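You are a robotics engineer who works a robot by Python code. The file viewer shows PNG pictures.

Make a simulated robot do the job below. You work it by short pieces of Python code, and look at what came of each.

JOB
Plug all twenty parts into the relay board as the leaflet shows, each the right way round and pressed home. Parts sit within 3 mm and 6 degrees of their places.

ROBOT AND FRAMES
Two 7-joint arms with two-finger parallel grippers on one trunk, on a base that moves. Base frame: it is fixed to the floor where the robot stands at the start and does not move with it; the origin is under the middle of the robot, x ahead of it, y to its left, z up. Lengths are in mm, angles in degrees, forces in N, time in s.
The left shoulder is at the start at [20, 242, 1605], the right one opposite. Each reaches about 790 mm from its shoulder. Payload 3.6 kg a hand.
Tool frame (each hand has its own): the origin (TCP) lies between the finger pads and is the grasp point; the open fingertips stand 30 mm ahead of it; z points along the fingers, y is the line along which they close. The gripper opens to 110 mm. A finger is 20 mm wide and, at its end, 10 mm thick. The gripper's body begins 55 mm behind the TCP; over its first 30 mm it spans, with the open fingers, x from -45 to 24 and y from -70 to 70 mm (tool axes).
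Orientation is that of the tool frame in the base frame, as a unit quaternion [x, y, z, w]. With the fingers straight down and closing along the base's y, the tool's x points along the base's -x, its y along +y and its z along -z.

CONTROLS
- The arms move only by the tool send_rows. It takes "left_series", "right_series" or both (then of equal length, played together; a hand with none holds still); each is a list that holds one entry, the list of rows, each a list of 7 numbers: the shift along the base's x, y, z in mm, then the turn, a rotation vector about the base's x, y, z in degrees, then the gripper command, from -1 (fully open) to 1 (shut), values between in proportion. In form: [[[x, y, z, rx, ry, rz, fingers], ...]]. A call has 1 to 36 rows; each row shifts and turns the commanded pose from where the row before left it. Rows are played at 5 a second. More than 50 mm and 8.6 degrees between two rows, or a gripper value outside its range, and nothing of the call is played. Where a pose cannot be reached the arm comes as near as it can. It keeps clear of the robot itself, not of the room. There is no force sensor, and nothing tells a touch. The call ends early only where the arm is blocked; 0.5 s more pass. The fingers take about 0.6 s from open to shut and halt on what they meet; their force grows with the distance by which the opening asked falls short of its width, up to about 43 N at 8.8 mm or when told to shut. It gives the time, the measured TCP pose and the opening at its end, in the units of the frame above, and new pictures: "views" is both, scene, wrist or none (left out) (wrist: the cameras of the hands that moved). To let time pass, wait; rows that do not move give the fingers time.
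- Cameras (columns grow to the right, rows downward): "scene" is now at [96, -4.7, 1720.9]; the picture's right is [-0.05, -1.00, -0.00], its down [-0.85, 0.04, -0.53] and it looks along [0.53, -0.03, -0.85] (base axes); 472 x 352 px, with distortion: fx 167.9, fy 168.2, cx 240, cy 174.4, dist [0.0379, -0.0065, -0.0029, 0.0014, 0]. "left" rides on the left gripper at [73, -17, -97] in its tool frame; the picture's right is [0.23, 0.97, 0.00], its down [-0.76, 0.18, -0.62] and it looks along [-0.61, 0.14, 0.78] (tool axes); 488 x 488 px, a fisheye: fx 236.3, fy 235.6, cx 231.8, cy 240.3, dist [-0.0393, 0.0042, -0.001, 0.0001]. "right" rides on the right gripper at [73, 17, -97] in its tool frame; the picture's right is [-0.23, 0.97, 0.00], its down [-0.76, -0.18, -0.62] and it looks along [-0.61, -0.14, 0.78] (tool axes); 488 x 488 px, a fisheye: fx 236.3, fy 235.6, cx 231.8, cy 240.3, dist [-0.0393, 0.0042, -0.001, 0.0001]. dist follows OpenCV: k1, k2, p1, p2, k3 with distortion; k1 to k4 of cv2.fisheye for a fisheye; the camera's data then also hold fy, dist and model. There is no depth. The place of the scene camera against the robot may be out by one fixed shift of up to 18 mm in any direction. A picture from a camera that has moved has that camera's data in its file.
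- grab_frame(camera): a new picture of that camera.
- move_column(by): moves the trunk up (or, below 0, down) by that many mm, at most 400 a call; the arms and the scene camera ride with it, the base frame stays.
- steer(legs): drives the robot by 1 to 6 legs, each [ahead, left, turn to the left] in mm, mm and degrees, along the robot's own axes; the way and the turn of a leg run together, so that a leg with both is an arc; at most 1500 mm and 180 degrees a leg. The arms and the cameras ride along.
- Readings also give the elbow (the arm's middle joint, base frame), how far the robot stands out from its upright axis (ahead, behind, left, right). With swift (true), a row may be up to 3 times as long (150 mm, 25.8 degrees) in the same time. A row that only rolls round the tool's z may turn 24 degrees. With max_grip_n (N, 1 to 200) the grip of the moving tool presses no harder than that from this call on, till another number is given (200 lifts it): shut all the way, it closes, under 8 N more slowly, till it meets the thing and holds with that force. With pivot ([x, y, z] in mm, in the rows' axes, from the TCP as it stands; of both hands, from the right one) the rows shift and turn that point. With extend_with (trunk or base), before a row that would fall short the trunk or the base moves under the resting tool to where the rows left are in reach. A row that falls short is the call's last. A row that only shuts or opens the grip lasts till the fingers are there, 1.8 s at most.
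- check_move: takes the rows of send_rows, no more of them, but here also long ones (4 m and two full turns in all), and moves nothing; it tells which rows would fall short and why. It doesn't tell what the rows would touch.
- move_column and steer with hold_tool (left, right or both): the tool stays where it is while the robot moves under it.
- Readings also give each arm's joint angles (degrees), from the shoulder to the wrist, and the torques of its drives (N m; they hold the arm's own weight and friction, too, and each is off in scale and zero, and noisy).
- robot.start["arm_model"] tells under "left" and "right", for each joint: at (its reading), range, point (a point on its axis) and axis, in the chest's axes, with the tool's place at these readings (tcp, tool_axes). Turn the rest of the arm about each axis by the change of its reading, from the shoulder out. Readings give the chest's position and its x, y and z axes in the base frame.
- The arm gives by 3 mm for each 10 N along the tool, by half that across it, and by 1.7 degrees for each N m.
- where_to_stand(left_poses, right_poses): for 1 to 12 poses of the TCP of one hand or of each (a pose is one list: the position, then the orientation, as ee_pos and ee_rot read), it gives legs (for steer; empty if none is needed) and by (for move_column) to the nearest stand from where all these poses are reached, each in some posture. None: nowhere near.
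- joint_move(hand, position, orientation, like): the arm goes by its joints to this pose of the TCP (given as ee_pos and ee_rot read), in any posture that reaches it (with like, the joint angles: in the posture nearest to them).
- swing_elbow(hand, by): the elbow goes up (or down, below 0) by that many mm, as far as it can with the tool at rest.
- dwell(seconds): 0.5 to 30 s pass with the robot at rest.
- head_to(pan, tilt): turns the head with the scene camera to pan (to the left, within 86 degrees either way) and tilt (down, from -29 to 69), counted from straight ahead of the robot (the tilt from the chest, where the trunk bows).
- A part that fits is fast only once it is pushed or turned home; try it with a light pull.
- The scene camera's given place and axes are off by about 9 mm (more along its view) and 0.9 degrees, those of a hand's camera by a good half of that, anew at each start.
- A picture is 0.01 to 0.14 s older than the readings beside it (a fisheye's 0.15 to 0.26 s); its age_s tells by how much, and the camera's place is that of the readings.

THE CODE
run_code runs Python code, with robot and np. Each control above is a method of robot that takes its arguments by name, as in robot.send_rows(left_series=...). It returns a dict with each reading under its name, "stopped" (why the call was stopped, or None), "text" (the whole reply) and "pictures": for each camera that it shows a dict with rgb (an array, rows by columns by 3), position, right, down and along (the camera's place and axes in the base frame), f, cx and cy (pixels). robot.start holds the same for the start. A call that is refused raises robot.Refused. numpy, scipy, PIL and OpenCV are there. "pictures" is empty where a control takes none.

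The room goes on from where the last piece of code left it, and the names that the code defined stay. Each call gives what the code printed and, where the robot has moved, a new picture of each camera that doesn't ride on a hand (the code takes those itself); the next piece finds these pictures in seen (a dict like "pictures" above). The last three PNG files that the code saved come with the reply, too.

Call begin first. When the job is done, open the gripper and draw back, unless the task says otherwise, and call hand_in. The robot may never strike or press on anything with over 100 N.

Request:
begin()

```text
The code runs in /workdir/runs/start0.
time: 0.0
left_ee_pos: [383.4, 147.5, 1149.8]
left_ee_rot: [0.0, 1.0, 0.0, 0.0]
left_width: 109.6
left_joint angles: [10.5, -3.9, -13.0, 91.9, 45.0, -129.1, 59.7]
left_joint torques: [11.24, -2.85, 0.33, 7.93, 0.02, -0.01, -0.03]
left_elbow: [103.0, 218.1, 1301.2]
right_ee_pos: [254.9, -508.4, 1092.6]
right_ee_rot: [0.001, 1.0, 0.0, -0.001]
right_width: 110.2
right_joint angles: [-13.4, 33.3, 15.1, 85.6, 65.4, -97.8, 14.7]
right_joint torques: [4.33, 9.02, 4.31, 4.61, 0.01, 0.01, 0.0]
right_elbow: [-9.5, -419.1, 1351.9]
trunk travel left (down, up): [-718.0, 45.0]
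robot x, y, heading: [1.8, 1.2, -0.0]
stands out: [442.0, 270.0, 298.0, 580.0]
chest position: [1.3, -0.9, 1605.0]
chest axes: [[1.0, 0.0, -0.0009], [0.0, 1.0, 0.0002], [0.0009, -0.0002, 1.0]]
head pan, tilt: [-3.0, 57.8]
at 0 s; pictures: scene
```

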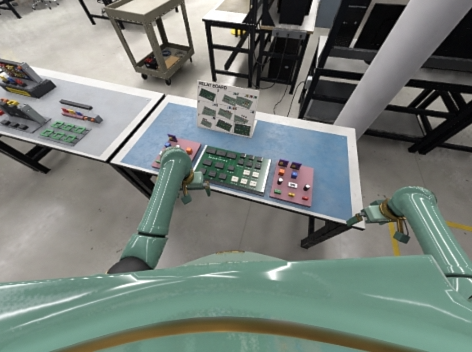

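```python
import json, cv2
from PIL import Image
print({k:v for k,v in robot.start.items() if k not in('pictures','text')})
for c in ['scene','left','right']:
    r=robot.grab_frame(camera=c)
    p=r['pictures'][c]
    print({k:v for k,v in p.items() if k!='rgb'})
    im=Image.fromarray(p['rgb']); im=im.resize((im.width*2,im.height*2),Image.LANCZOS); im.save(f'{c}.png')
```

```text
{'stopped': None, 'time': 0.0, 'left_ee_pos': [383.4, 147.5, 1149.8], 'left_ee_rot': [0.0, 1.0, 0.0, 0.0], 'left_width': 109.6, 'left_joint angles': [10.5, -3.9, -13.0, 91.9, 45.0, -129.1, 59.7], 'left_joint torques': [11.24, -2.85, 0.33, 7.93, 0.02, -0.01, -0.03], 'left_elbow': [103.0, 218.1, 1301.2], 'right_ee_pos': [254.9, -508.4, 1092.6], 'right_ee_rot': [0.001, 1.0, 0.0, -0.001], 'right_width': 110.2, 'right_joint angles': [-13.4, 33.3, 15.1, 85.6, 65.4, -97.8, 14.7], 'right_joint torques': [4.33, 9.02, 4.31, 4.61, 0.01, 0.01, 0.0], 'right_elbow': [-9.5, -419.1, 1351.9], 'trunk travel left (down, up)': [-718.0, 45.0], 'robot x, y, heading': [1.8, 1.2, -0.0], 'stands out': [442.0, 270.0, 298.0, 580.0], 'chest position': [1.3, -0.9, 1605.0], 'chest axes': [[1.0, 0.0, -0.0009], [0.0, 1.0, 0.0002], [0.0009, -0.0002, 1.0]], 'head pan, tilt': [-3.0, 57.8], 'arm_model': {'left': {'at': [10.46, -3.9, -13.03, 91.85, 45.02, -129.14, 59.65], 'range': [[-66.0, 170.0], [-23.0, 147.0], [-147.0, 147.0], [2.0, 144.0], [-164.0, 164.0], [-164.0, 164.0], [-172.0, 172.0]], 'point': [[19.6, 173.9, 0.2], [19.6, 242.0, 0.2], [36.6, 235.6, -91.6], [104.1, 214.1, -300.3], [197.7, 191.4, -308.0], [383.5, 147.8, -264.2], [383.6, 147.8, -319.2]], 'axis': [[0.0, -1.0, 0.0002], [0.9833, 0.0, 0.1818], [-0.1813, 0.0682, 0.9811], [-0.2338, -0.972, 0.0243], [-0.9489, 0.2226, -0.2238], [-0.7476, -0.4375, 0.4997], [-0.0008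, 0.0002, 1.0]], 'slides': [False, False, False, False, False, False, False], 'tcp': [383.7, 147.8, -454.2], 'tool_axes': [[-1.0, -0.0001, -0.0007], [-0.0001, 1.0, -0.0002], [0.0008, -0.0002, -1.0]]}, 'right': {'at': [-13.43, 33.29, 15.06, 85.57, 65.44, -97.78, 14.66], 'range': [[-66.0, 170.0], [-23.0, 147.0], [-147.0, 147.0], [2.0, 144.0], [-164.0, 164.0], [-164.0, 164.0], [-172.0, 172.0]], 'point': [[19.6, -173.4, 0.3], [19.6, -241.4, 0.3], [1.5, -292.8, -75.8], [-12.5, -419.1, -255.9], [67.6, -458.4, -292.9], [254.6, -509.1, -321.9], [254.6, -509.1, -376.9]], 'axis': [[0.0, -1.0, 0.0002], [-0.9727, 0.0, 0.232], [-0.1939, -0.549, -0.813], [-0.1297, -0.8071, 0.576], [0.9545, -0.2589, -0.1478], [0.2193, -0.8379, -0.4999], [0.0008, -0.0002, -1.0]], 'slides': [False, False, False, False, False, False, False], 'tcp': [254.7, -509.1, -511.9], 'tool_axes': [[-1.0, 0.0002, -0.0008], [0.0002, 1.0, -0.0002], [0.0008, -0.0002, -1.0]]}}}
{'position': array([  96. ,   -4.7, 1720.9]), 'right': array([-5.170e-02, -9.987e-01, -2.000e-04]), 'down': array([-0.8453,  0.0438, -0.5324]), 'along': array([ 0.5317, -0.0274, -0.8465]), 'f': 167.9, 'cx': 240.0, 'cy': 174.4, 'fy': 168.2, 'dist': array([ 0.0379, -0.0065, -0.0029,  0.0014,  0.    ]), 'model': 'radial', 'age_s': 0.026}
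{'position': array([ 310.6,  130.8, 1246.6]), 'right': array([-2.276e-01,  9.737e-01, -2.000e-04]), 'down': array([0.7613, 0.178 , 0.6236]), 'along': array([ 0.6072,  0.1418, -0.7818]), 'f': 236.3, 'cx': 231.8, 'cy': 240.3, 'fy': 235.6, 'dist': array([-0.0393,  0.0042, -0.001 ,  0.0001]), 'model': 'fisheye', 'age_s': 0.193}
{'position': array([ 182.1, -492.5, 1189.5]), 'right': array([2.264e-01, 9.740e-01, 3.000e-04]), 'down': array([ 0.7617, -0.1773,  0.6232]), 'along': array([ 0.6071, -0.1409, -0.782 ]), 'f': 236.3, 'cx': 231.8, 'cy': 240.3, 'fy': 235.6, 'dist': array([-0.0393,  0.0042, -0.001 ,  0.0001]), 'model': 'fisheye', 'age_s': 0.165}
at 0 s; pictures: scene.png, left.png, right.png
```

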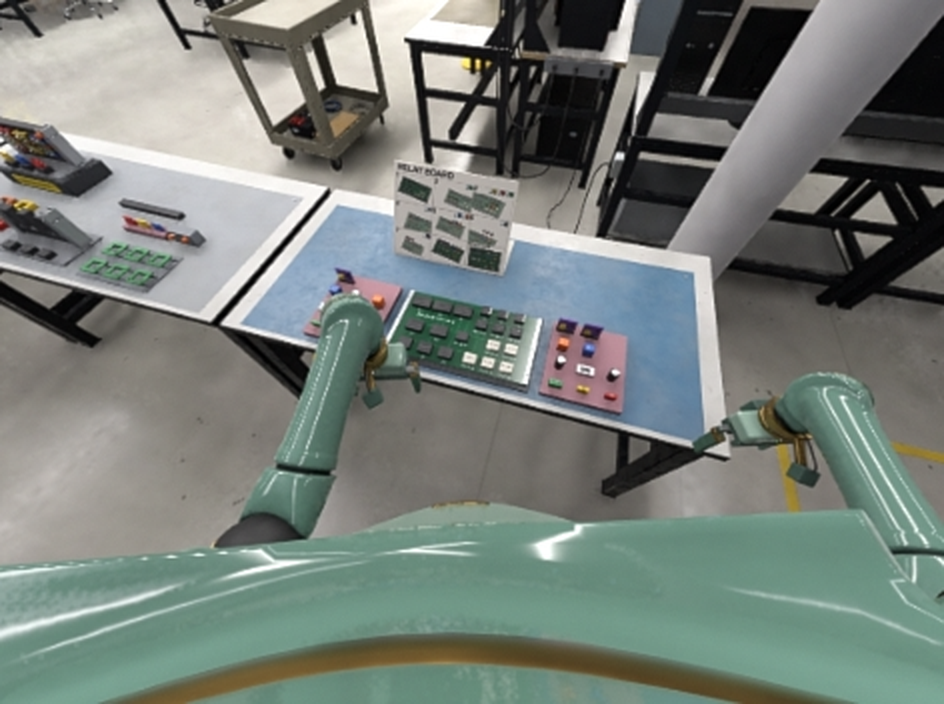

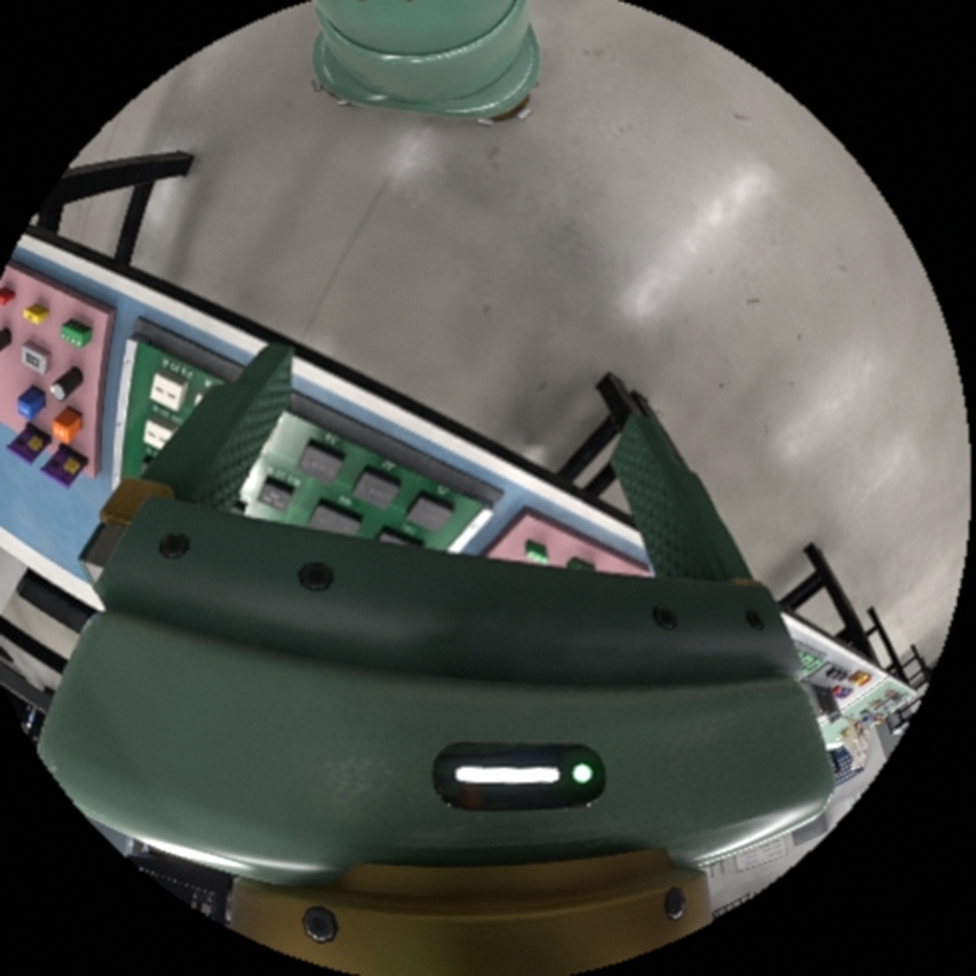

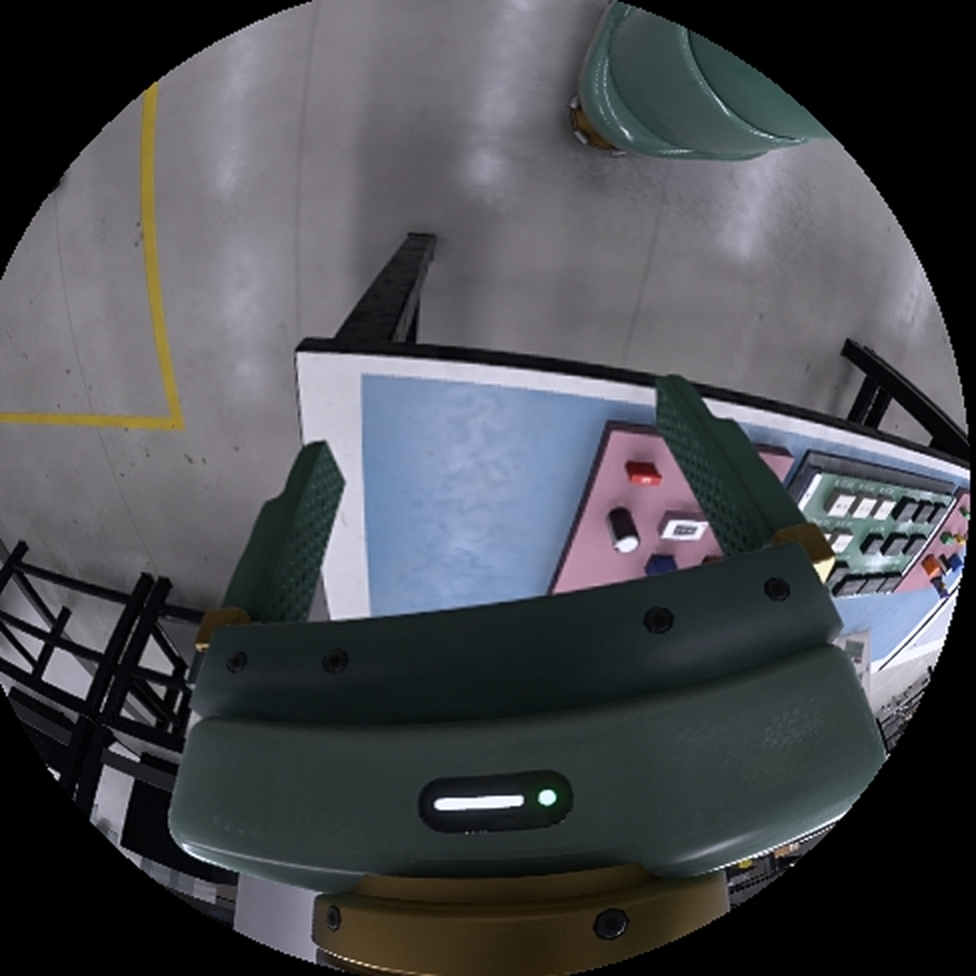

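```python
helpers = r'''
import numpy as np, cv2, pickle
from PIL import Image, ImageDraw
from scipy.spatial.transform import Rotation as Rot
def Kmat(p): return np.array([[p['f'],0,p['cx']],[0,p.get('fy',p['f']),p['cy']],[0,0,1.]])
def Rcam(p):
    R=np.array([p['right'],p['down'],p['along']],float).T
    u,s,vt=np.linalg.svd(R); return u@vt
def rays(p,uv):
    uv=np.asarray(uv,float).reshape(-1,1,2)
    if p['model']=='fisheye':
        x=(uv[:,0,0]-p['cx'])/p['f']; y=(uv[:,0,1]-p['cy'])/p['fy']
        td=np.hypot(x,y); t=td.copy(); k=p['dist']
        for _ in range(20):
            t=td/(1+k[0]*t**2+k[1]*t**4+k[2]*t**6+k[3]*t**8)
        s=np.sin(t)/np.maximum(td,1e-9)
        d=np.c_[x*s,y*s,np.cos(t)]
    else:
        n=cv2.undistortPoints(uv,Kmat(p),np.array(p['dist'],float)).reshape(-1,2)
        d=np.c_[n,np.ones(len(n))]; d/=np.linalg.norm(d,axis=1)[:,None]
    return d@Rcam(p).T
def proj(p,X):
    X=np.asarray(X,float).reshape(-1,3)
    c=(X-np.array(p['position']))@Rcam(p)
    k=p['dist']
    if p['model']=='fisheye':
        r=np.hypot(c[:,0],c[:,1]); t=np.arctan2(r,c[:,2])
        td=t*(1+k[0]*t**2+k[1]*t**4+k[2]*t**6+k[3]*t**8)
        s=td/np.maximum(r,1e-9)
        return np.c_[p['cx']+p['f']*c[:,0]*s,p['cy']+p['fy']*c[:,1]*s]
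    x=c[:,0]/c[:,2]; y=c[:,1]/c[:,2]; r2=x*x+y*y
    g=1+k[0]*r2+k[1]*r2**2+k[4]*r2**3
    xd=x*g+2*k[2]*x*y+k[3]*(r2+2*x*x); yd=y*g+k[2]*(r2+2*y*y)+2*k[3]*x*y
    return np.c_[p['cx']+p['f']*xd,p['cy']+p['fy']*yd]
def onz(p,uv,z):
    d=rays(p,uv); o=np.array(p['position']); t=(z-o[2])/d[:,2]
    return o+d*t[:,None]
def tri(obs):
    A=np.zeros((3,3)); b=np.zeros(3)
    for p,uv in obs:
        d=rays(p,uv)[0]; M=np.eye(3)-np.outer(d,d); A+=M; b+=M@np.array(p['position'])
    X=np.linalg.solve(A,b)
    return X,[np.round(proj(p,X)[0]-np.array(uv),1) for p,uv in obs]
def save(p,name,s=2,box=None):
    a=p['rgb'] if isinstance(p,dict) else p
    im=Image.fromarray(a)
    if box: im=im.crop(box)
    im.resize((int(im.width*s),int(im.height*s)),Image.LANCZOS).save(name)
'''
open('helpers.py','w').write(helpers); exec(helpers)
np.set_printoptions(precision=1,suppress=True,linewidth=160)
P0={c:robot.grab_frame(camera=c)['pictures'][c] for c in ['scene','left','right']}
print(tri([(P0['scene'],(305,198)),(P0['right'],(322,236)),(P0['left'],(2.5,148))]))
print(tri([(P0['scene'],(292.5,185)),(P0['right'],(342,264)),(P0['left'],(17,179))]))
X,_=tri([(P0['scene'],(365,227)),(P0['right'],(149,175))]);print('corner',X,_)
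z=X[2]
for n,uv in dict(tl=(166,94),tr=(355,128),bl=(110,162),br=(365,227),b_tl=(208,146),b_tr=(272,159),b_br=(264,195),lf_l=(197,126),lf_r=(252,138)).items(): print(n,onz(P0['scene'],uv,z))
save(P0['scene'],'s.png',5,(140,70,330,215))
```

```text
(array([ 454.6, -385.8,  873.7]), [array([1.7, 0.5]), array([ 2.5, -0.2]), array([1.6, 1.2])])
(array([ 537.9, -337.8,  874.1]), [array([1.9, 0.4]), array([ 2.5, -0.9]), array([1.9, 1.7])])
corner [ 305.1 -679.2  797.7] [array([-0.1,  0.9]), array([-0. ,  2.4])]
tl [[1567.6  592.4  797.7]]
tr [[1046.1 -933.8  797.7]]
bl [[816.1 828.3 797.7]]
br [[ 309.5 -681.6  797.7]]
b_tl [[929.9 184.5 797.7]]
b_tr [[ 788.9 -260.5  797.7]]
b_br [[ 522.1 -171.3  797.7]]
lf_l [[1141.2  280.4  797.7]]
lf_r [[ 992.  -140.8  797.7]]
at 0 s; pictures: s.png
```

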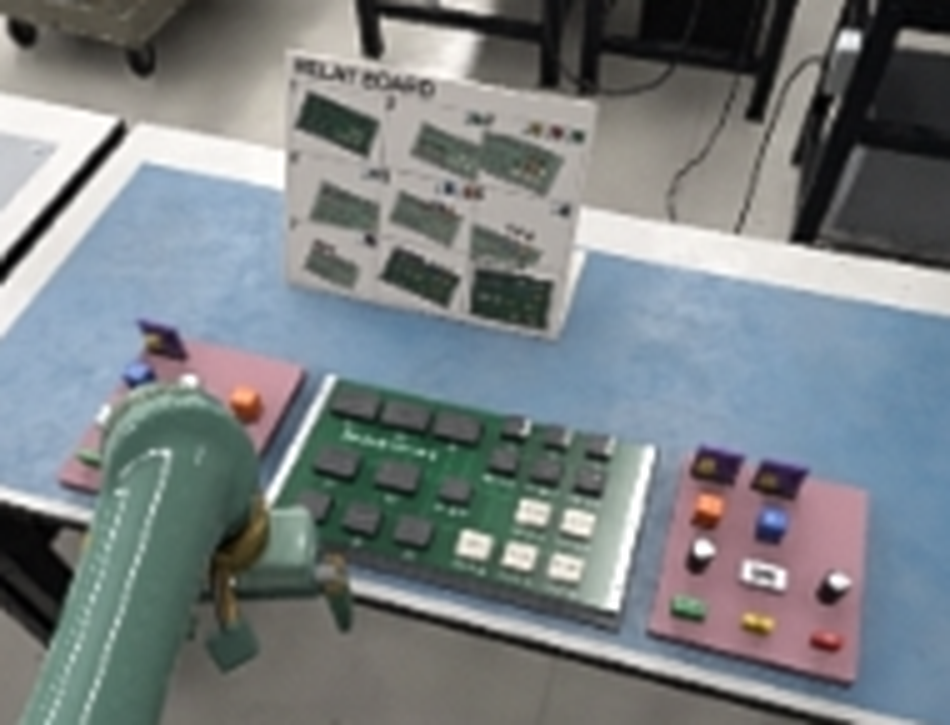

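```python
z=845
pts={}
for n,uv in dict(bl=(110,162),br=(365,227),b_tl=(206,145.5),b_tr=(271.5,159),b_br=(264,193),lf_l=(197,126),lf_r=(252,138),tr_br=(311,206),tr_tr=(313.5,168),tl_bl=(152,166),tl_tr=(201,143.5)).items():
    pts[n]=onz(P0['scene'],uv,z)[0]
d=pts['bl']-pts['br']; ang=np.degrees(np.arctan2(d[1],d[0]))-90; print(ang)
d=pts['b_tl']-pts['b_tr']; print(np.degrees(np.arctan2(d[1],d[0]))-90)
Rb=Rot.from_euler('z',ang,degrees=True)
for n in pts: print(n,pts[n],Rb.inv().apply(pts[n]))
q=(Rb*Rot.from_quat([0,1,0,0])).as_quat()
def pose(x,y,z): return list(map(float,Rb.apply([x,y,z])))+list(map(float,q))
print(robot.where_to_stand(left_poses=[pose(780,600,890),pose(560,650,890),pose(780,200,890)],right_poses=[pose(780,-200,890),pose(560,-200,890),pose(780,200,890)])['text'])
```

```text
-18.547670885550772
-17.768287315865777
bl [779.3 785.7 845. ] [488.9 992.7 845. ]
br [ 298.6 -646.9  845. ] [ 488.9 -518.3  845. ]
b_tl [892.4 188.8 845. ] [786.  462.8 845. ]
b_tr [ 753.6 -244.2  845. ] [792.2   8.2 845. ]
b_br [ 512.8 -164.4  845. ] [538.5   7.2 845. ]
lf_l [1087.7  265.8  845. ] [946.6 598.  845. ]
lf_r [ 946.1 -133.8  845. ] [939.6 174.1 845. ]
tr_br [ 421.8 -410.1  845. ] [ 530.4 -254.6  845. ]
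tr_tr [ 668.9 -494.5  845. ] [ 791.4 -256.   845. ]
tl_bl [736.3 518.2 845. ] [533.2 725.5 845. ]
tl_tr [912.4 224.3 845. ] [793.6 502.9 845. ]
legs: [[375.0, 75.0, 0.0], [0.0, 0.0, -15.0]]
by: -400.0
at 0 s; pictures: scene
```

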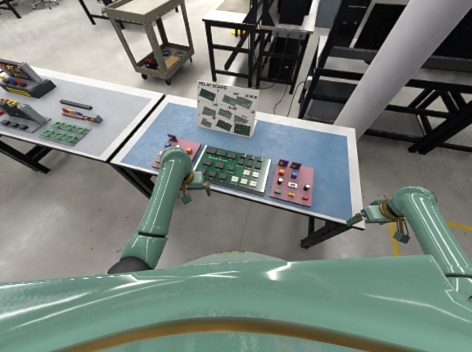

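```python
r=robot.steer(legs=[[0,0,-18.3],[150,235,0]])
print(r['text'])
for c in ['left','right']:
    save(robot.grab_frame(camera=c)['pictures'][c],c+'.png')
```

```text
time: 3.6
left_ee_pos: [628.8, 198.6, 1149.8]
left_ee_rot: [0.155, 0.988, 0.0, -0.001]
left_width: 109.6
left_joint angles: [10.4, -3.9, -13.0, 91.9, 45.0, -129.1, 59.6]
left_joint torques: [11.21, -2.68, 0.25, 7.69, 0.06, -0.01, -0.06]
left_elbow: [379.8, 348.6, 1304.1]
right_ee_pos: [305.5, -387.3, 1091.7]
right_ee_rot: [0.155, 0.988, 0.0, -0.001]
right_width: 110.2
right_joint angles: [-13.4, 33.3, 15.0, 85.5, 65.4, -97.8, 14.6]
right_joint torques: [3.99, 8.79, 4.58, 4.76, -0.01, -0.07, 0.02]
right_elbow: [78.3, -220.4, 1348.1]
trunk travel left (down, up): [-718.0, 45.0]
robot x, y, heading: [214.7, 175.2, -17.5]
stands out: [443.0, 314.0, 300.0, 579.0]
chest position: [220.2, 176.4, 1606.0]
chest axes: [[0.952, -0.306, -0.0014], [0.306, 0.952, -0.0009], [0.0016, 0.0004, 1.0]]
head pan, tilt: [-3.0, 57.8]
at 4 s; pictures: scene, left.png, right.png
```

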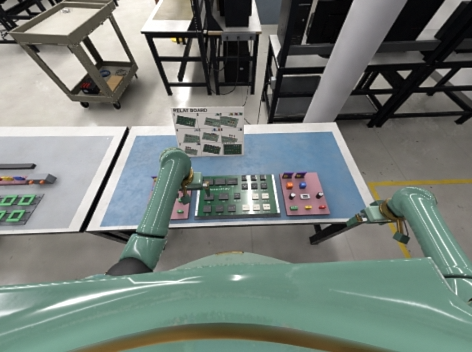

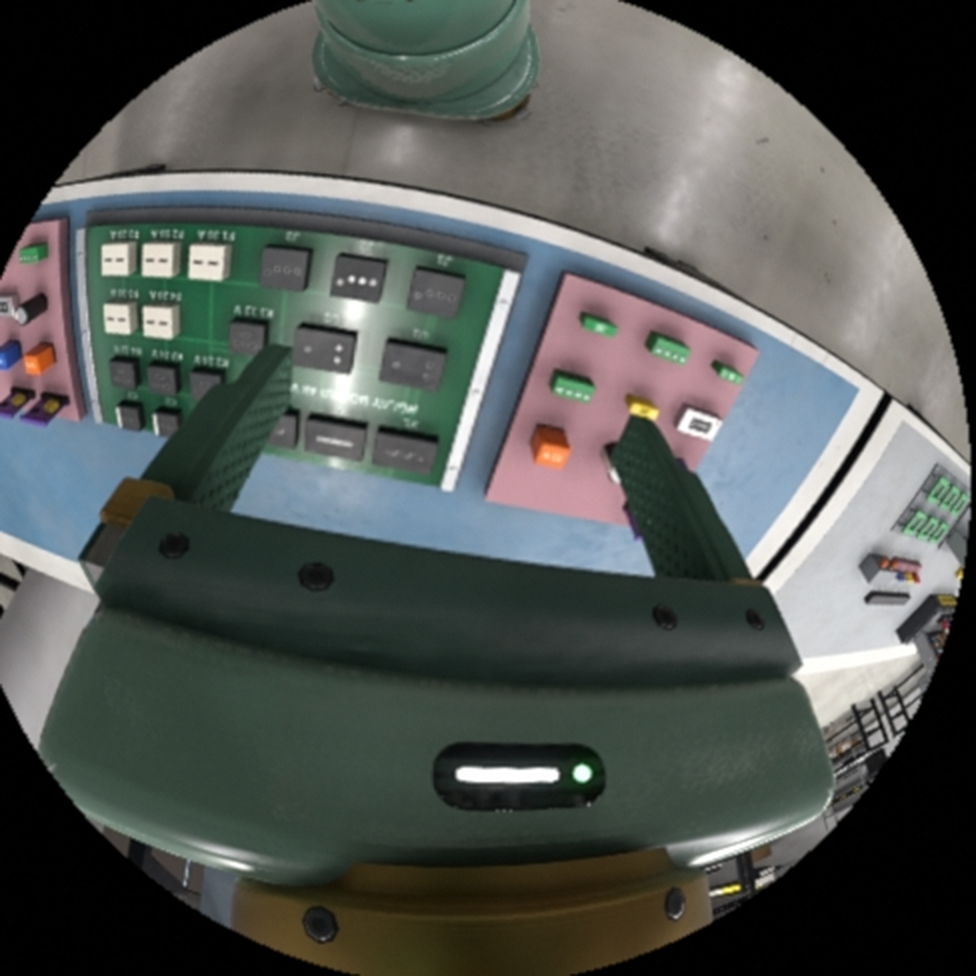

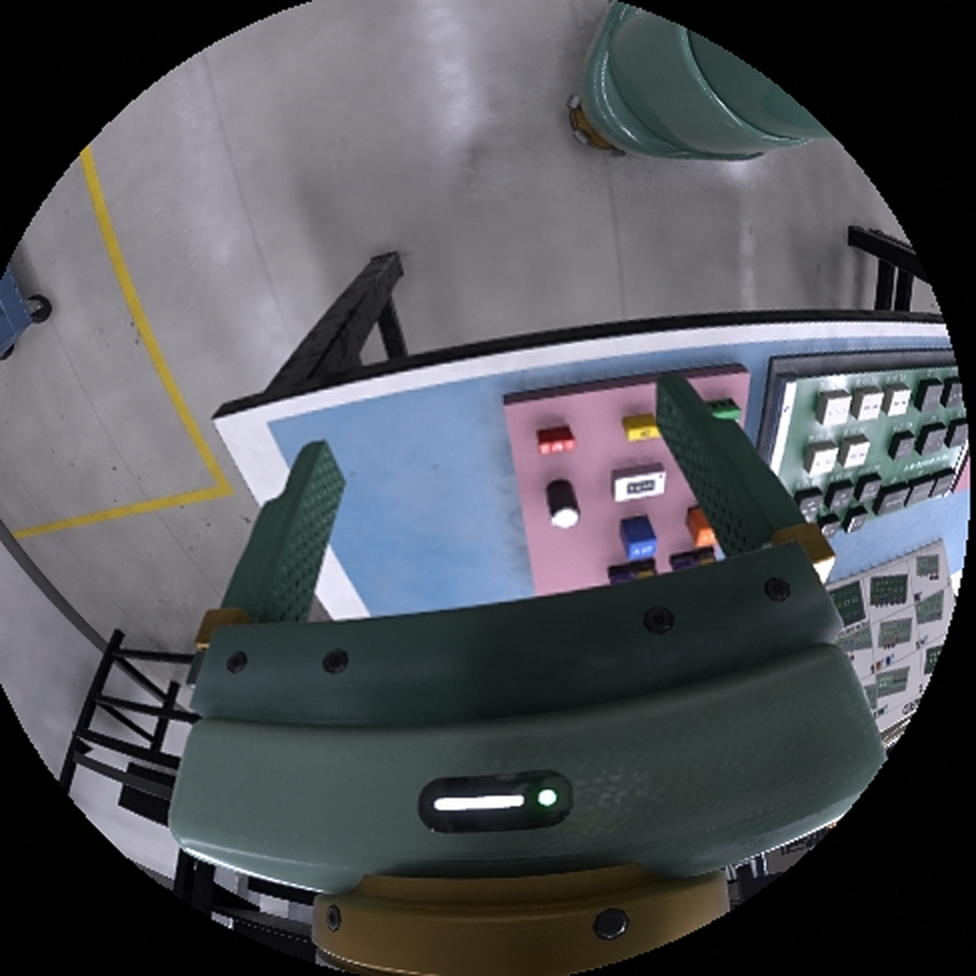

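```python
h2=r'''
ANG=-18.3
RW=Rot.from_euler('z',ANG,degrees=True)   # bench frame -> base frame
DOWN=Rot.from_quat([0,1,0,0])
def toW(p): return RW.inv().apply(p)
def toB(p): return RW.apply(p)
def ori(yaw=0,pitch=0,roll=0):
    # bench frame; pitch>0: fingers lean to point along (yawed) +x
    return Rot.from_euler('z',yaw,degrees=True)*Rot.from_euler('y',-pitch,degrees=True)*Rot.from_euler('x',roll,degrees=True)*DOWN
def upd(r):
    S['r']=r; return r
def cur(h,r=None):
    r=r or S['r']
    return toW(np.array(r[h+'_ee_pos'])), RW.inv()*Rot.from_quat(r[h+'_ee_rot'])
def ypr(R):
    e=(R*DOWN.inv()).as_euler('ZYX',degrees=True); return np.array([e[0],-e[1],e[2]])
def show(h):
    p,R=cur(h); r=S['r']
    print(h,'W',np.round(p,1),'ypr',np.round(ypr(R),1),'w',r[h+'_width'],'q',r[h+'_joint angles'],'t',r['time'],'stop',r['stopped'])
def g_of(w): return float(np.clip(1-2*w/110.,-1,1))
def mkrows(p0,R0,p1,R1,g,step=40,astep=8):
    dp=toB(np.array(p1,float)-p0); rv=toB((R1*R0.inv()).as_rotvec(degrees=True))
    n=int(max(1,np.ceil(np.linalg.norm(dp)/step),np.ceil(np.linalg.norm(rv)/astep)))
    return [[*map(float,dp/n),*map(float,rv/n),float(g)] for _ in range(n)]
def play(h,rows,**kw):
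    for i in range(0,len(rows),36):
        r=upd(robot.send_rows(**{h+'_series':[rows[i:i+36]]},**kw))
        if r['stopped']: print('STOPPED',r['stopped']); break
    return r
def chk(h,p1,R1):
    p0,R0=cur(h)
    return robot.check_move(**{h+'_series':[mkrows(p0,R0,p1,R1,S['g'][h],step=50,astep=8.5)[:36]]})['text']
def camW(p):
    q=dict(p)
    for k in ['position','right','down','along']: q[k]=toW(np.array(p[k],float))
    return q
def grab(c):
    r=robot.grab_frame(camera=c); p=camW(r['pictures'][c]); p['cam']=c
    if c!='scene':
        rr=r if c+'_ee_pos' in r else S['r']
        p['tp'],p['tR']=cur(c,rr); p['w']=rr[c+'_width']
    return p
'''
open('h2.py','w').write(h2); exec(h2)
S={'g':{'left':-1.,'right':-1.}}
r=upd(robot.move_column(by=-300,hold_tool='both')); print(r['text'])
show('left');show('right')
print(robot.grab_frame(camera='left').keys())
```

```text
time: 4.5
left_ee_pos: [626.9, 196.9, 1149.9]
left_ee_rot: [0.155, 0.988, 0.0, 0.0]
left_width: 109.6
left_joint angles: [10.4, -5.1, -11.9, 93.7, 45.8, -132.5, 60.5]
left_joint torques: [11.64, -2.52, 0.07, 7.36, -0.08, 0.05, -0.03]
left_elbow: [376.7, 340.9, 1295.4]
left hand out of reach, approached as far as the arm can: row 1
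right_ee_pos: [303.6, -388.1, 1092.8]
right_ee_rot: [0.155, 0.988, 0.0, 0.0]
right_width: 110.2
right_joint angles: [-14.1, 33.8, 15.9, 87.9, 67.0, -100.1, 16.4]
right_joint torques: [4.48, 8.19, 4.22, 4.69, -0.05, 0.01, -0.07]
right_elbow: [76.0, -220.2, 1341.2]
trunk travel left (down, up): [-707.0, 57.0]
robot x, y, heading: [214.4, 175.0, -17.5]
stands out: [442.0, 314.0, 299.0, 580.0]
chest position: [218.5, 172.7, 1594.0]
chest axes: [[0.952, -0.3061, -0.001], [0.3061, 0.952, 0.0005], [0.0007, -0.0008, 1.0]]
head pan, tilt: [-3.0, 57.8]
left W [ 533.4  383.8 1149.9] ypr [ 0.5 -0.   0. ] w 109.6 q [10.4, -5.1, -11.9, 93.7, 45.8, -132.5, 60.5] t 4.5 stop None
right W [ 410.1 -273.1 1092.8] ypr [ 0.5 -0.   0. ] w 110.2 q [-14.1, 33.8, 15.9, 87.9, 67.0, -100.1, 16.4] t 4.5 stop None
dict_keys(['stopped', 'text', 'taken', 'pictures'])
at 4 s; pictures: scene
```

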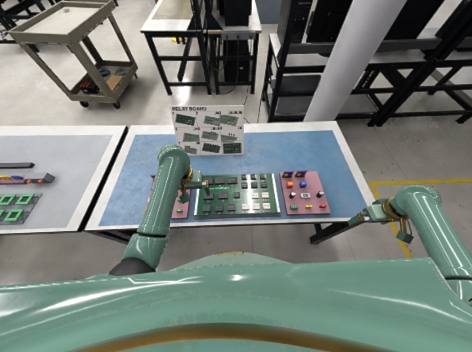

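```python
h3=r'''
def go(h,p=None,R=None,g=None,step=40,astep=8,hold=0,**kw):
    p0,R0=cur(h)
    p=p0 if p is None else np.array(p,float); R=R0 if R is None else R
    if g is not None: S['g'][h]=g
    rows=mkrows(p0,R0,p,R,S['g'][h],step,astep)+[[0,0,0,0,0,0,float(S['g'][h])]]*hold
    return play(h,rows,**kw)
'''
exec(h3)
go('right',[450,-250,1140],ori()); show('right')
r=upd(robot.move_column(by=-130)); show('left');show('right'); print(r['chest position'])
print(chk('left',[760,390,1130],ori(0,70)))
print(robot.grab_frame(camera='left')['text'])
```

```text
right W [ 450.1 -248.  1139.5] ypr [-0.1  0.  -0.1] w 110.2 q [-8.5, 35.4, 12.6, 94.1, 73.1, -112.5, 29.5] t 5.3 stop None
left W [ 532.6  384.8 1020.9] ypr [ 0.5 -0.   0. ] w 109.6 q [10.4, -5.4, -11.6, 94.5, 45.7, -133.1, 60.6] t 7.4 stop None
right W [ 450.7 -249.4 1010.1] ypr [-0.   0.  -0.1] w 110.2 q [-9.5, 59.0, -10.0, 94.3, 82.2, -87.8, 35.4] t 7.4 stop None
[221.0, 172.7, 1463.3]
every row is in reach
taken
at 7 s; pictures: scene
```

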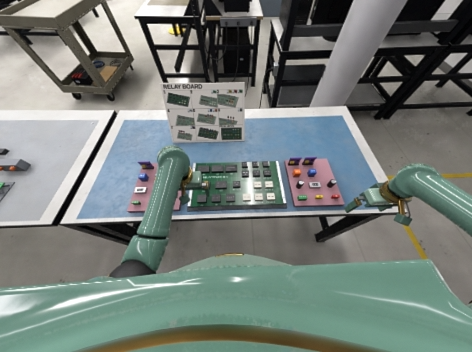

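```python
go('left',[760,390,1130],ori(0,70)); show('left')
L1=grab('left'); save(L1['rgb'][::-1,::-1].copy(),'left.png',2.2)
```

```text
left W [ 759.8  392.4 1129.8] ypr [-0.3 69.9  0.5] w 109.6 q [24.1, 9.4, -29.8, 80.3, -13.7, -43.7, 58.8] t 9.8 stop None
at 10 s; pictures: scene, left.png
```

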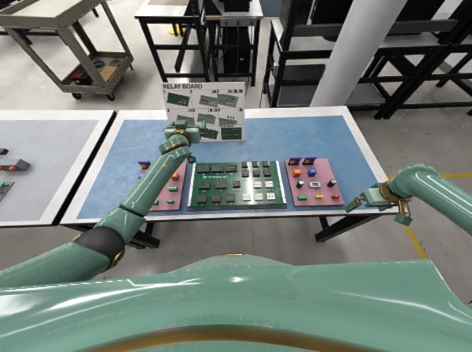

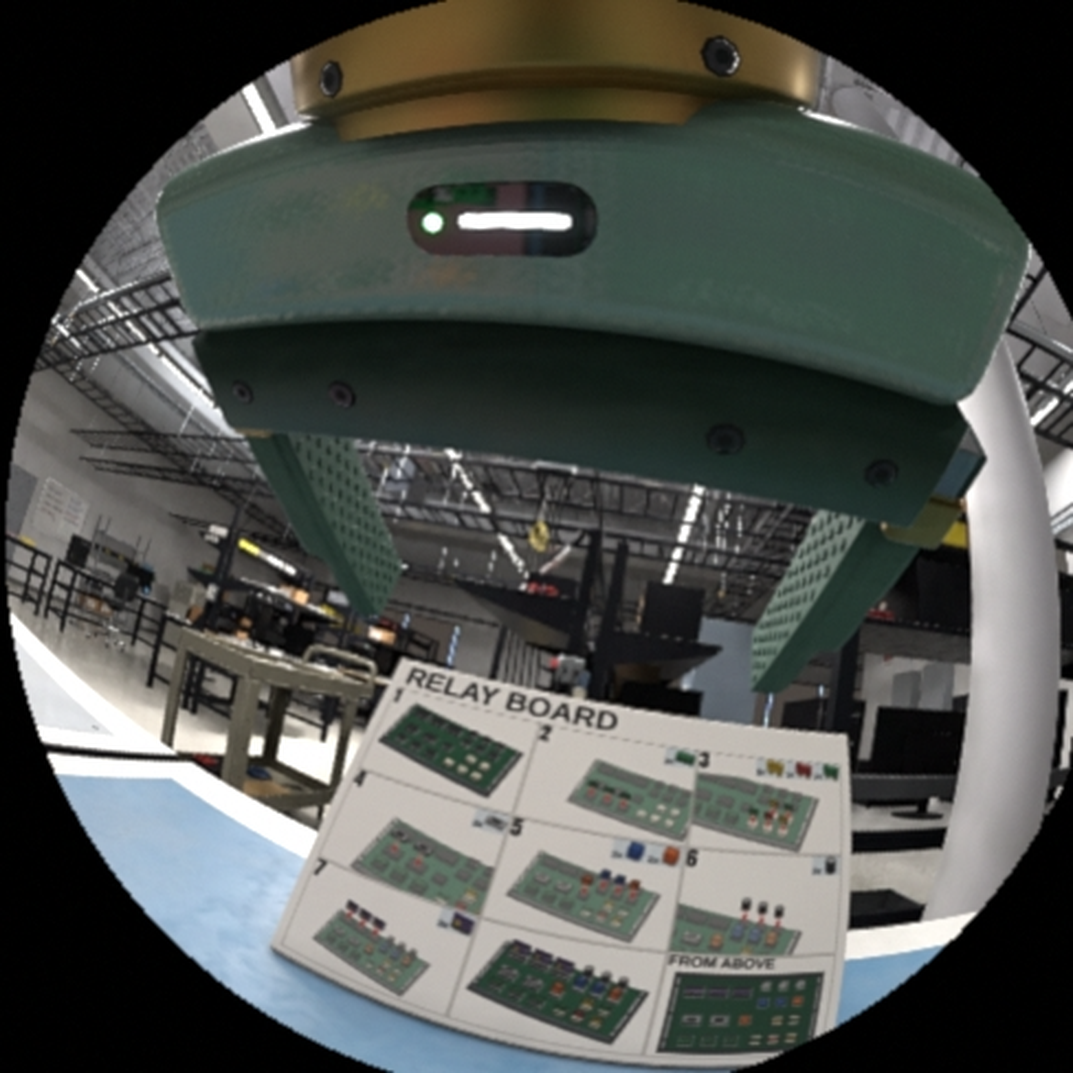

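```python
def fl(x,y,s=2.2): return (487-((x+.5)/s-.5),487-((y+.5)/s-.5))
SC=grab('scene')
go('left',[770,330,1080],ori(0,58)); show('left')
L2=grab('left'); save(L2['rgb'][::-1,::-1].copy(),'left.png',2.2)
save(SC,'s.png',5,(140,70,330,215))
```

```text
left W [ 772.7  329.5 1078.2] ypr [-0.1 57.9 -0.2] w 109.6 q [31.4, -0.2, -32.8, 63.2, -8.5, -48.4, 58.2] t 11.0 stop None
at 11 s; pictures: scene, left.png, s.png
```

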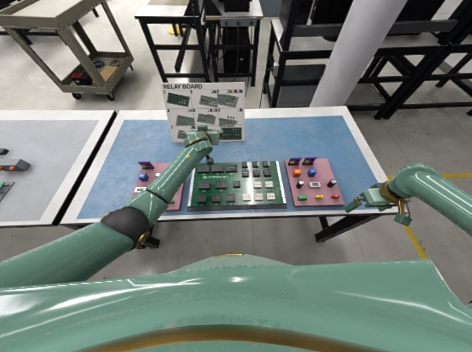

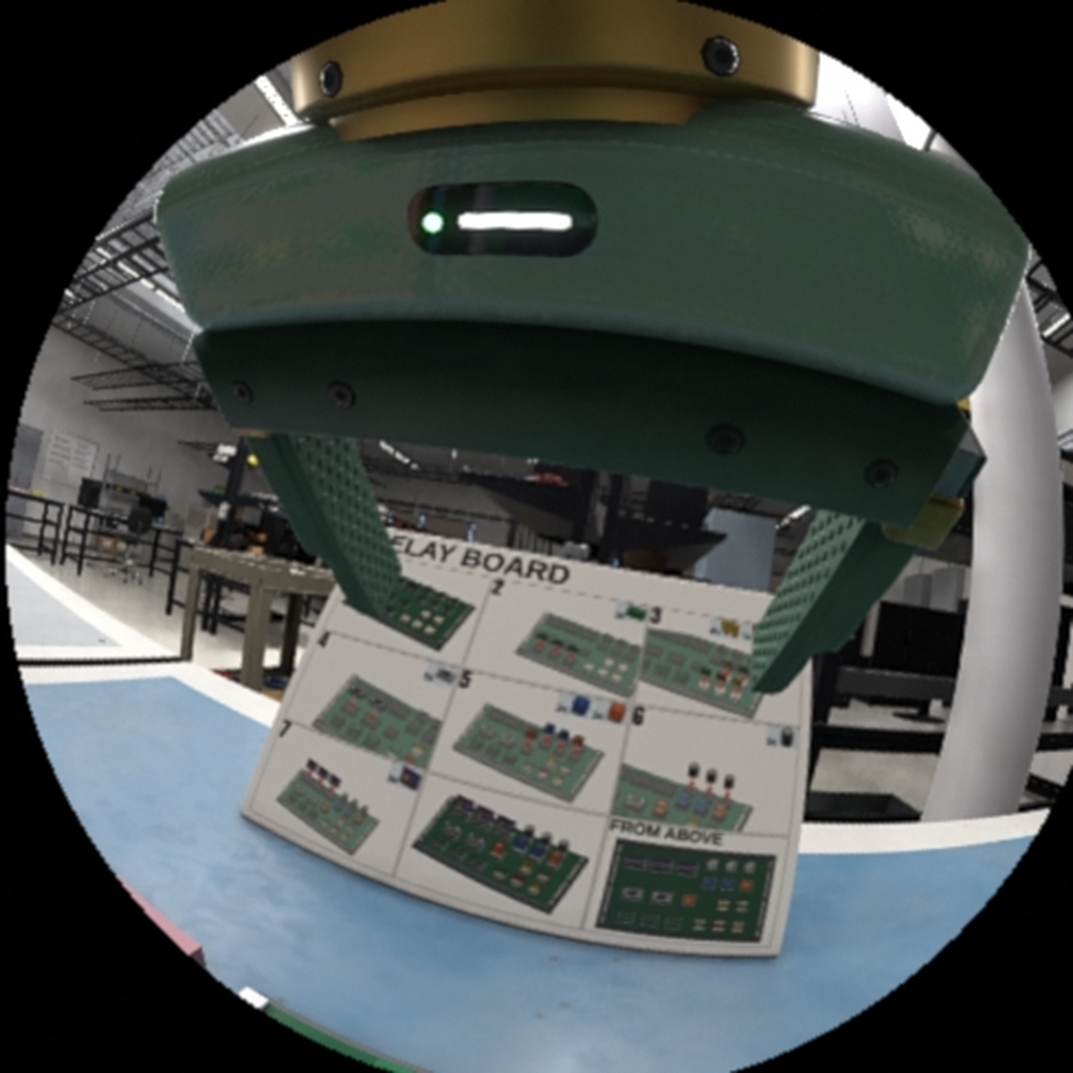

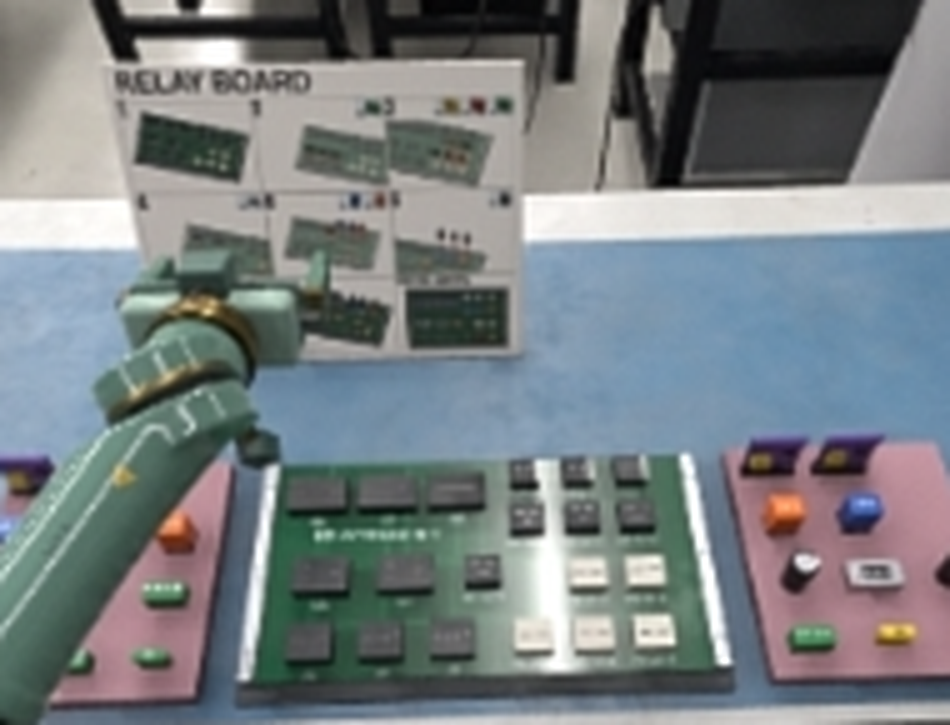

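```python
def sc(x,y): return (140+(x+.5)/5-.5,70+(y+.5)/5-.5)
O={'TL':[(L1,fl(403,658)),(SC,sc(104,63))],
'TR':[(L1,fl(846,735)),(SC,sc(523,60))],
'BL':[(L1,fl(271,947)),(L2,fl(240,813))],
'BR':[(L2,fl(779,954)),(SC,sc(522,354))],
'5':[(L1,fl(517,827)),(L2,fl(465,680)),(SC,sc(270,201))],
'6':[(L1,fl(692,858)),(L2,fl(638,716)),(SC,sc(396,200))],
'2':[(L1,fl(545,734)),(L2,fl(497,588)),(SC,sc(257,108))],
'4':[(L1,fl(360,781)),(L2,fl(324,640)),(SC,sc(143,202))]}
LP={}
for k,o in O.items():
    LP[k],e=tri(o); print(k,LP[k],e)
```

```text
TL [1111.8  581.3 1101. ] [array([4.3, 1.3]), array([ 2. , -0.4])]
TR [1073.6  167.  1108.8] [array([3.5, 3. ]), array([1.5, 1.5])]
BL [947.3 564.6 843.4] [array([ 0.2, -0.3]), array([-0.2,  0.3])]
BR [902.8 177.4 883.9] [array([1.2, 3.7]), array([0.4, 1. ])]
5 [1038.4  429.1  991.7] [array([5.3, 1.8]), array([3.7, 1.8]), array([3.2, 0.1])]
6 [1013.6  295.7 1000.4] [array([3.2, 2.1]), array([4.3, 3.2]), array([2.6, 1.3])]
2 [1082.7  428.7 1067.4] [array([4.8, 1.7]), array([3.3, 1.4]), array([3.3, 0.2])]
4 [1063.6  575.5  981.3] [array([4.7, 1.9]), array([ 2. , -0.7]), array([ 2.4, -1. ])]
at 11 s; pictures: none, as the robot has not moved
```

```python
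print(chk('right',[430,-250,1080],ori(-20,0,30)))
go('right',[430,-250,1080],ori(-20,0,30)); show('right'); upd(robot.dwell(seconds=0.5))
R1=grab('right'); save(R1,'right.png',2)
im=Image.open('right.png'); d=ImageDraw.Draw(im)
c=toW([*S['r']['robot x, y, heading'][:2],0]); print(c)
for rad,col in [(100,'red'),(150,'yellow'),(200,'cyan')]:
    for z in (500,700,850):
        a=np.linspace(0,2*np.pi,100); uv=proj(R1,np.c_[c[0]+rad*np.cos(a),c[1]+rad*np.sin(a),a*0+z])
        d.line([tuple(x) for x in uv*2],fill=col)
im.save('right2.png')
```

```text
every row is in reach
right W [ 430.7 -250.7 1078.9] ypr [-20.2   0.1  30. ] w 110.2 q [-32.8, 62.3, 18.0, 93.1, 119.8, -81.5, 28.0] t 12.6 stop None
[148.7 233.5   0. ]
at 13 s; pictures: scene, right.png, right2.png
```

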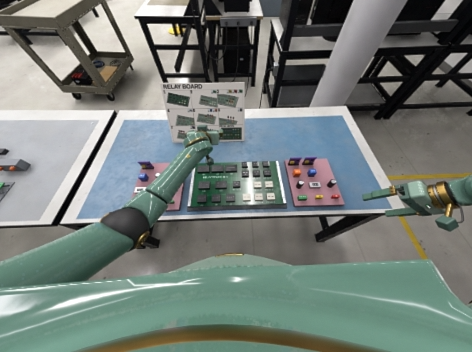

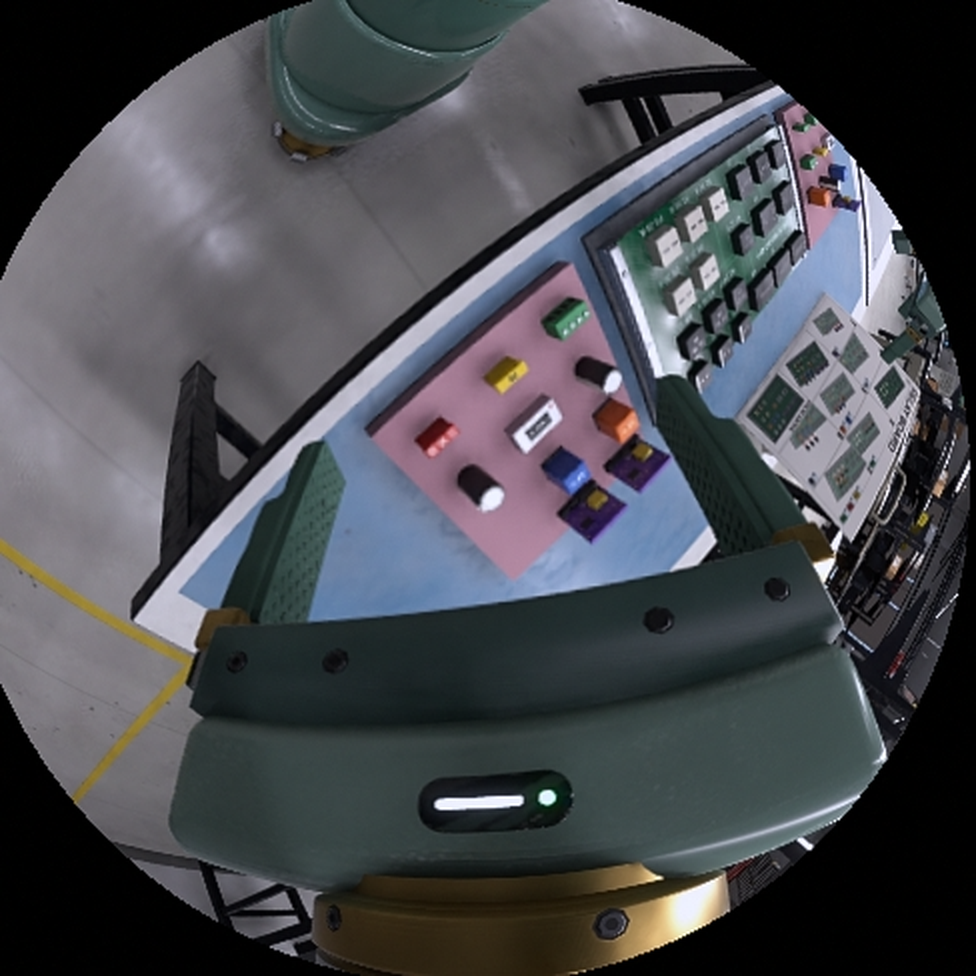

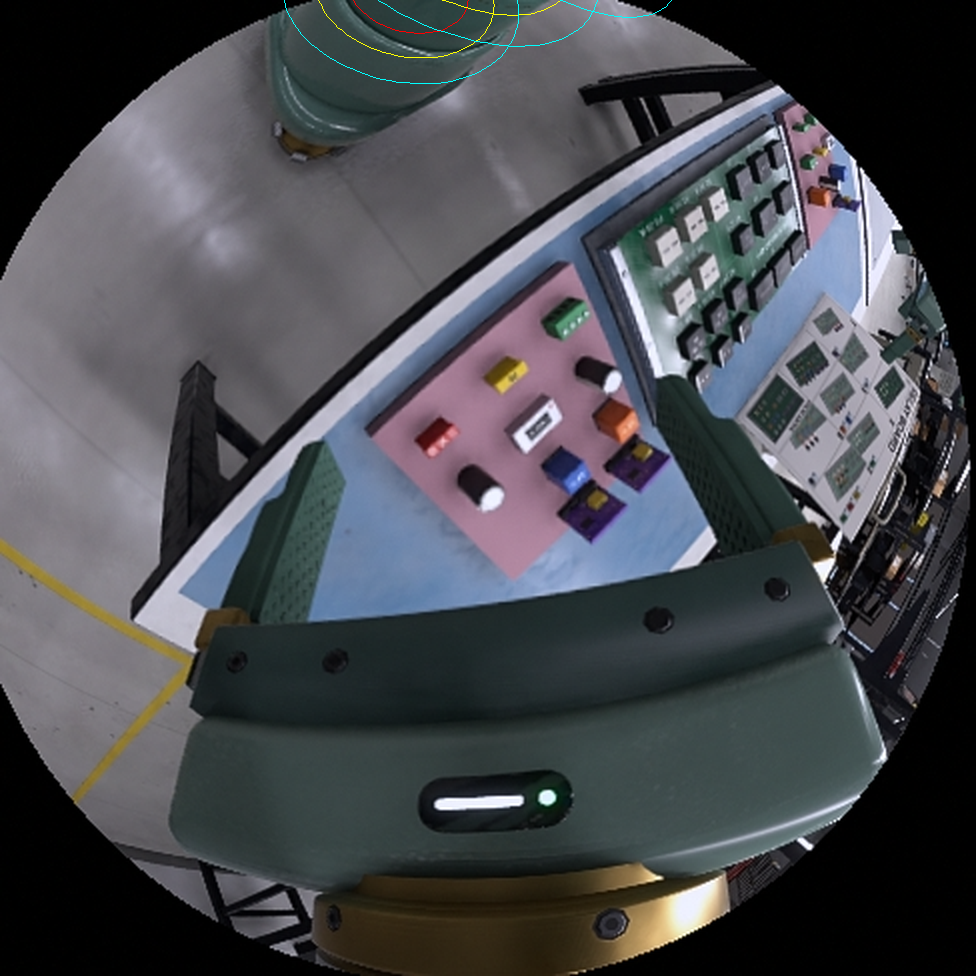

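```python
print(chk('right',[380,-230,1080],ori(-40,-15,45)))
go('right',[380,-230,1080],ori(-40,-15,45)); show('right'); upd(robot.dwell(seconds=0.5))
R1=grab('right'); save(R1,'right.png',2)
im=Image.open('right.png'); d=ImageDraw.Draw(im)
for rad,col in [(100,'red'),(150,'yellow'),(200,'cyan')]:
    for z in (840,):
        a=np.linspace(0,2*np.pi,100); uv=proj(R1,np.c_[c[0]+rad*np.cos(a),c[1]+rad*np.sin(a),a*0+z])
        d.line([tuple(x) for x in uv*2],fill=col)
im.save('right.png')
```

```text
every row is in reach
right W [ 379.4 -229.  1080.6] ypr [-39.8 -15.1  45. ] w 110.2 q [-45.8, 53.0, 28.5, 93.8, 135.7, -80.8, 36.2] t 15.0 stop None
at 15 s; pictures: scene, right.png
```

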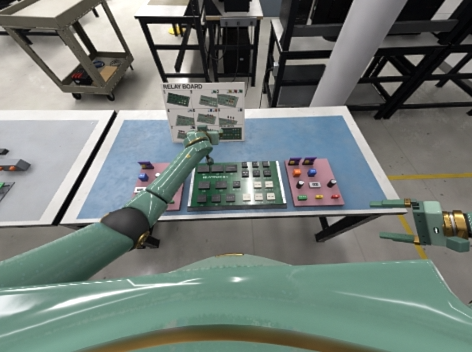

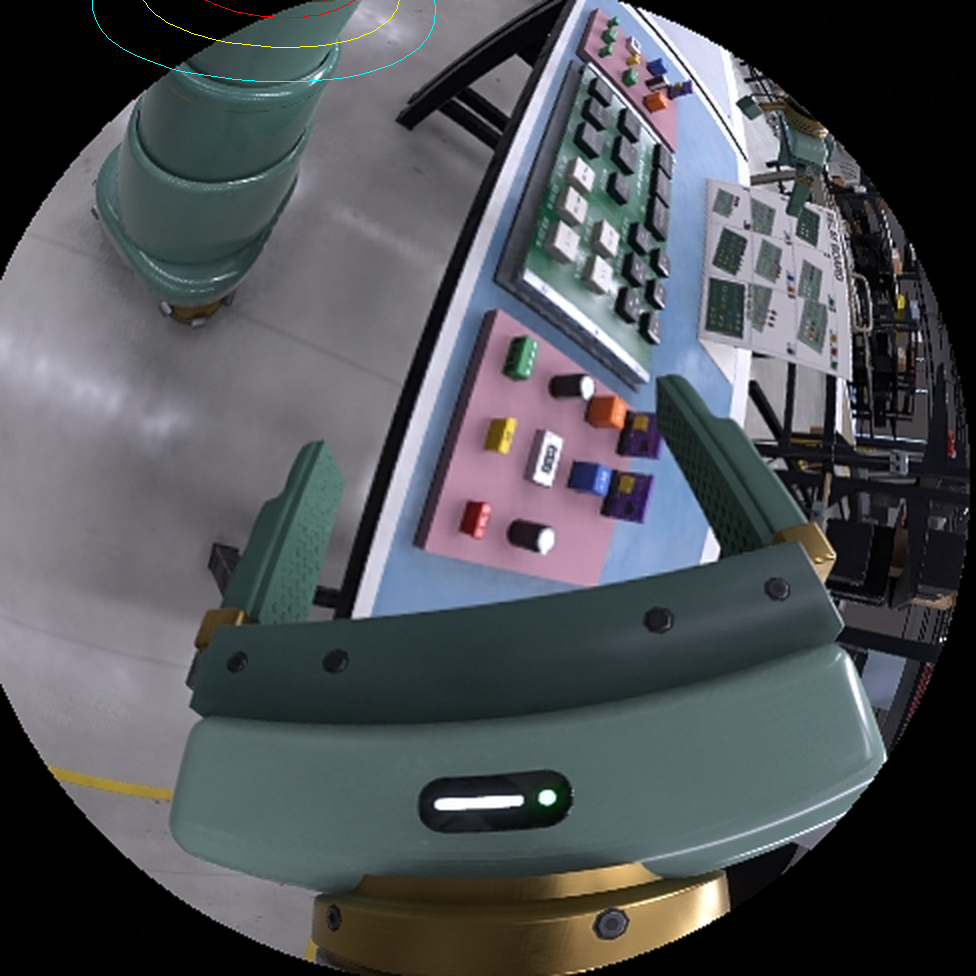

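```python
go('right',[450,-200,1060],ori()); show('right')
go('left',[720,330,1090],ori(0,58)); 
r=upd(robot.steer(legs=[[125,0,-0.6]])); print(r['robot x, y, heading'],toW([*r['robot x, y, heading'][:2],0]),r['stopped']); show('left'); show('right')
upd(robot.dwell(seconds=0.5)); L3=grab('left'); save(L3['rgb'][::-1,::-1].copy(),'left.png',2.2)
```

```text
right W [ 449.1 -200.  1058.3] ypr [-0.2 -0.   0. ] w 110.2 q [-8.0, 67.6, -15.8, 108.9, 86.8, -90.2, 51.5] t 17.6 stop None
[333.5, 138.4, -18.7] [273.2 236.1   0. ] None
left W [ 841.5  324.8 1092.8] ypr [-0.2 57.9 -0.3] w 109.6 q [21.0, 1.6, -31.3, 81.5, -7.0, -58.1, 57.1] t 20.5 stop None
right W [ 566.1 -202.9 1059.2] ypr [-1.   0.1  0.1] w 110.2 q [-8.1, 67.6, -15.7, 108.9, 86.8, -90.0, 51.5] t 20.5 stop None
at 21 s; pictures: scene, left.png
```

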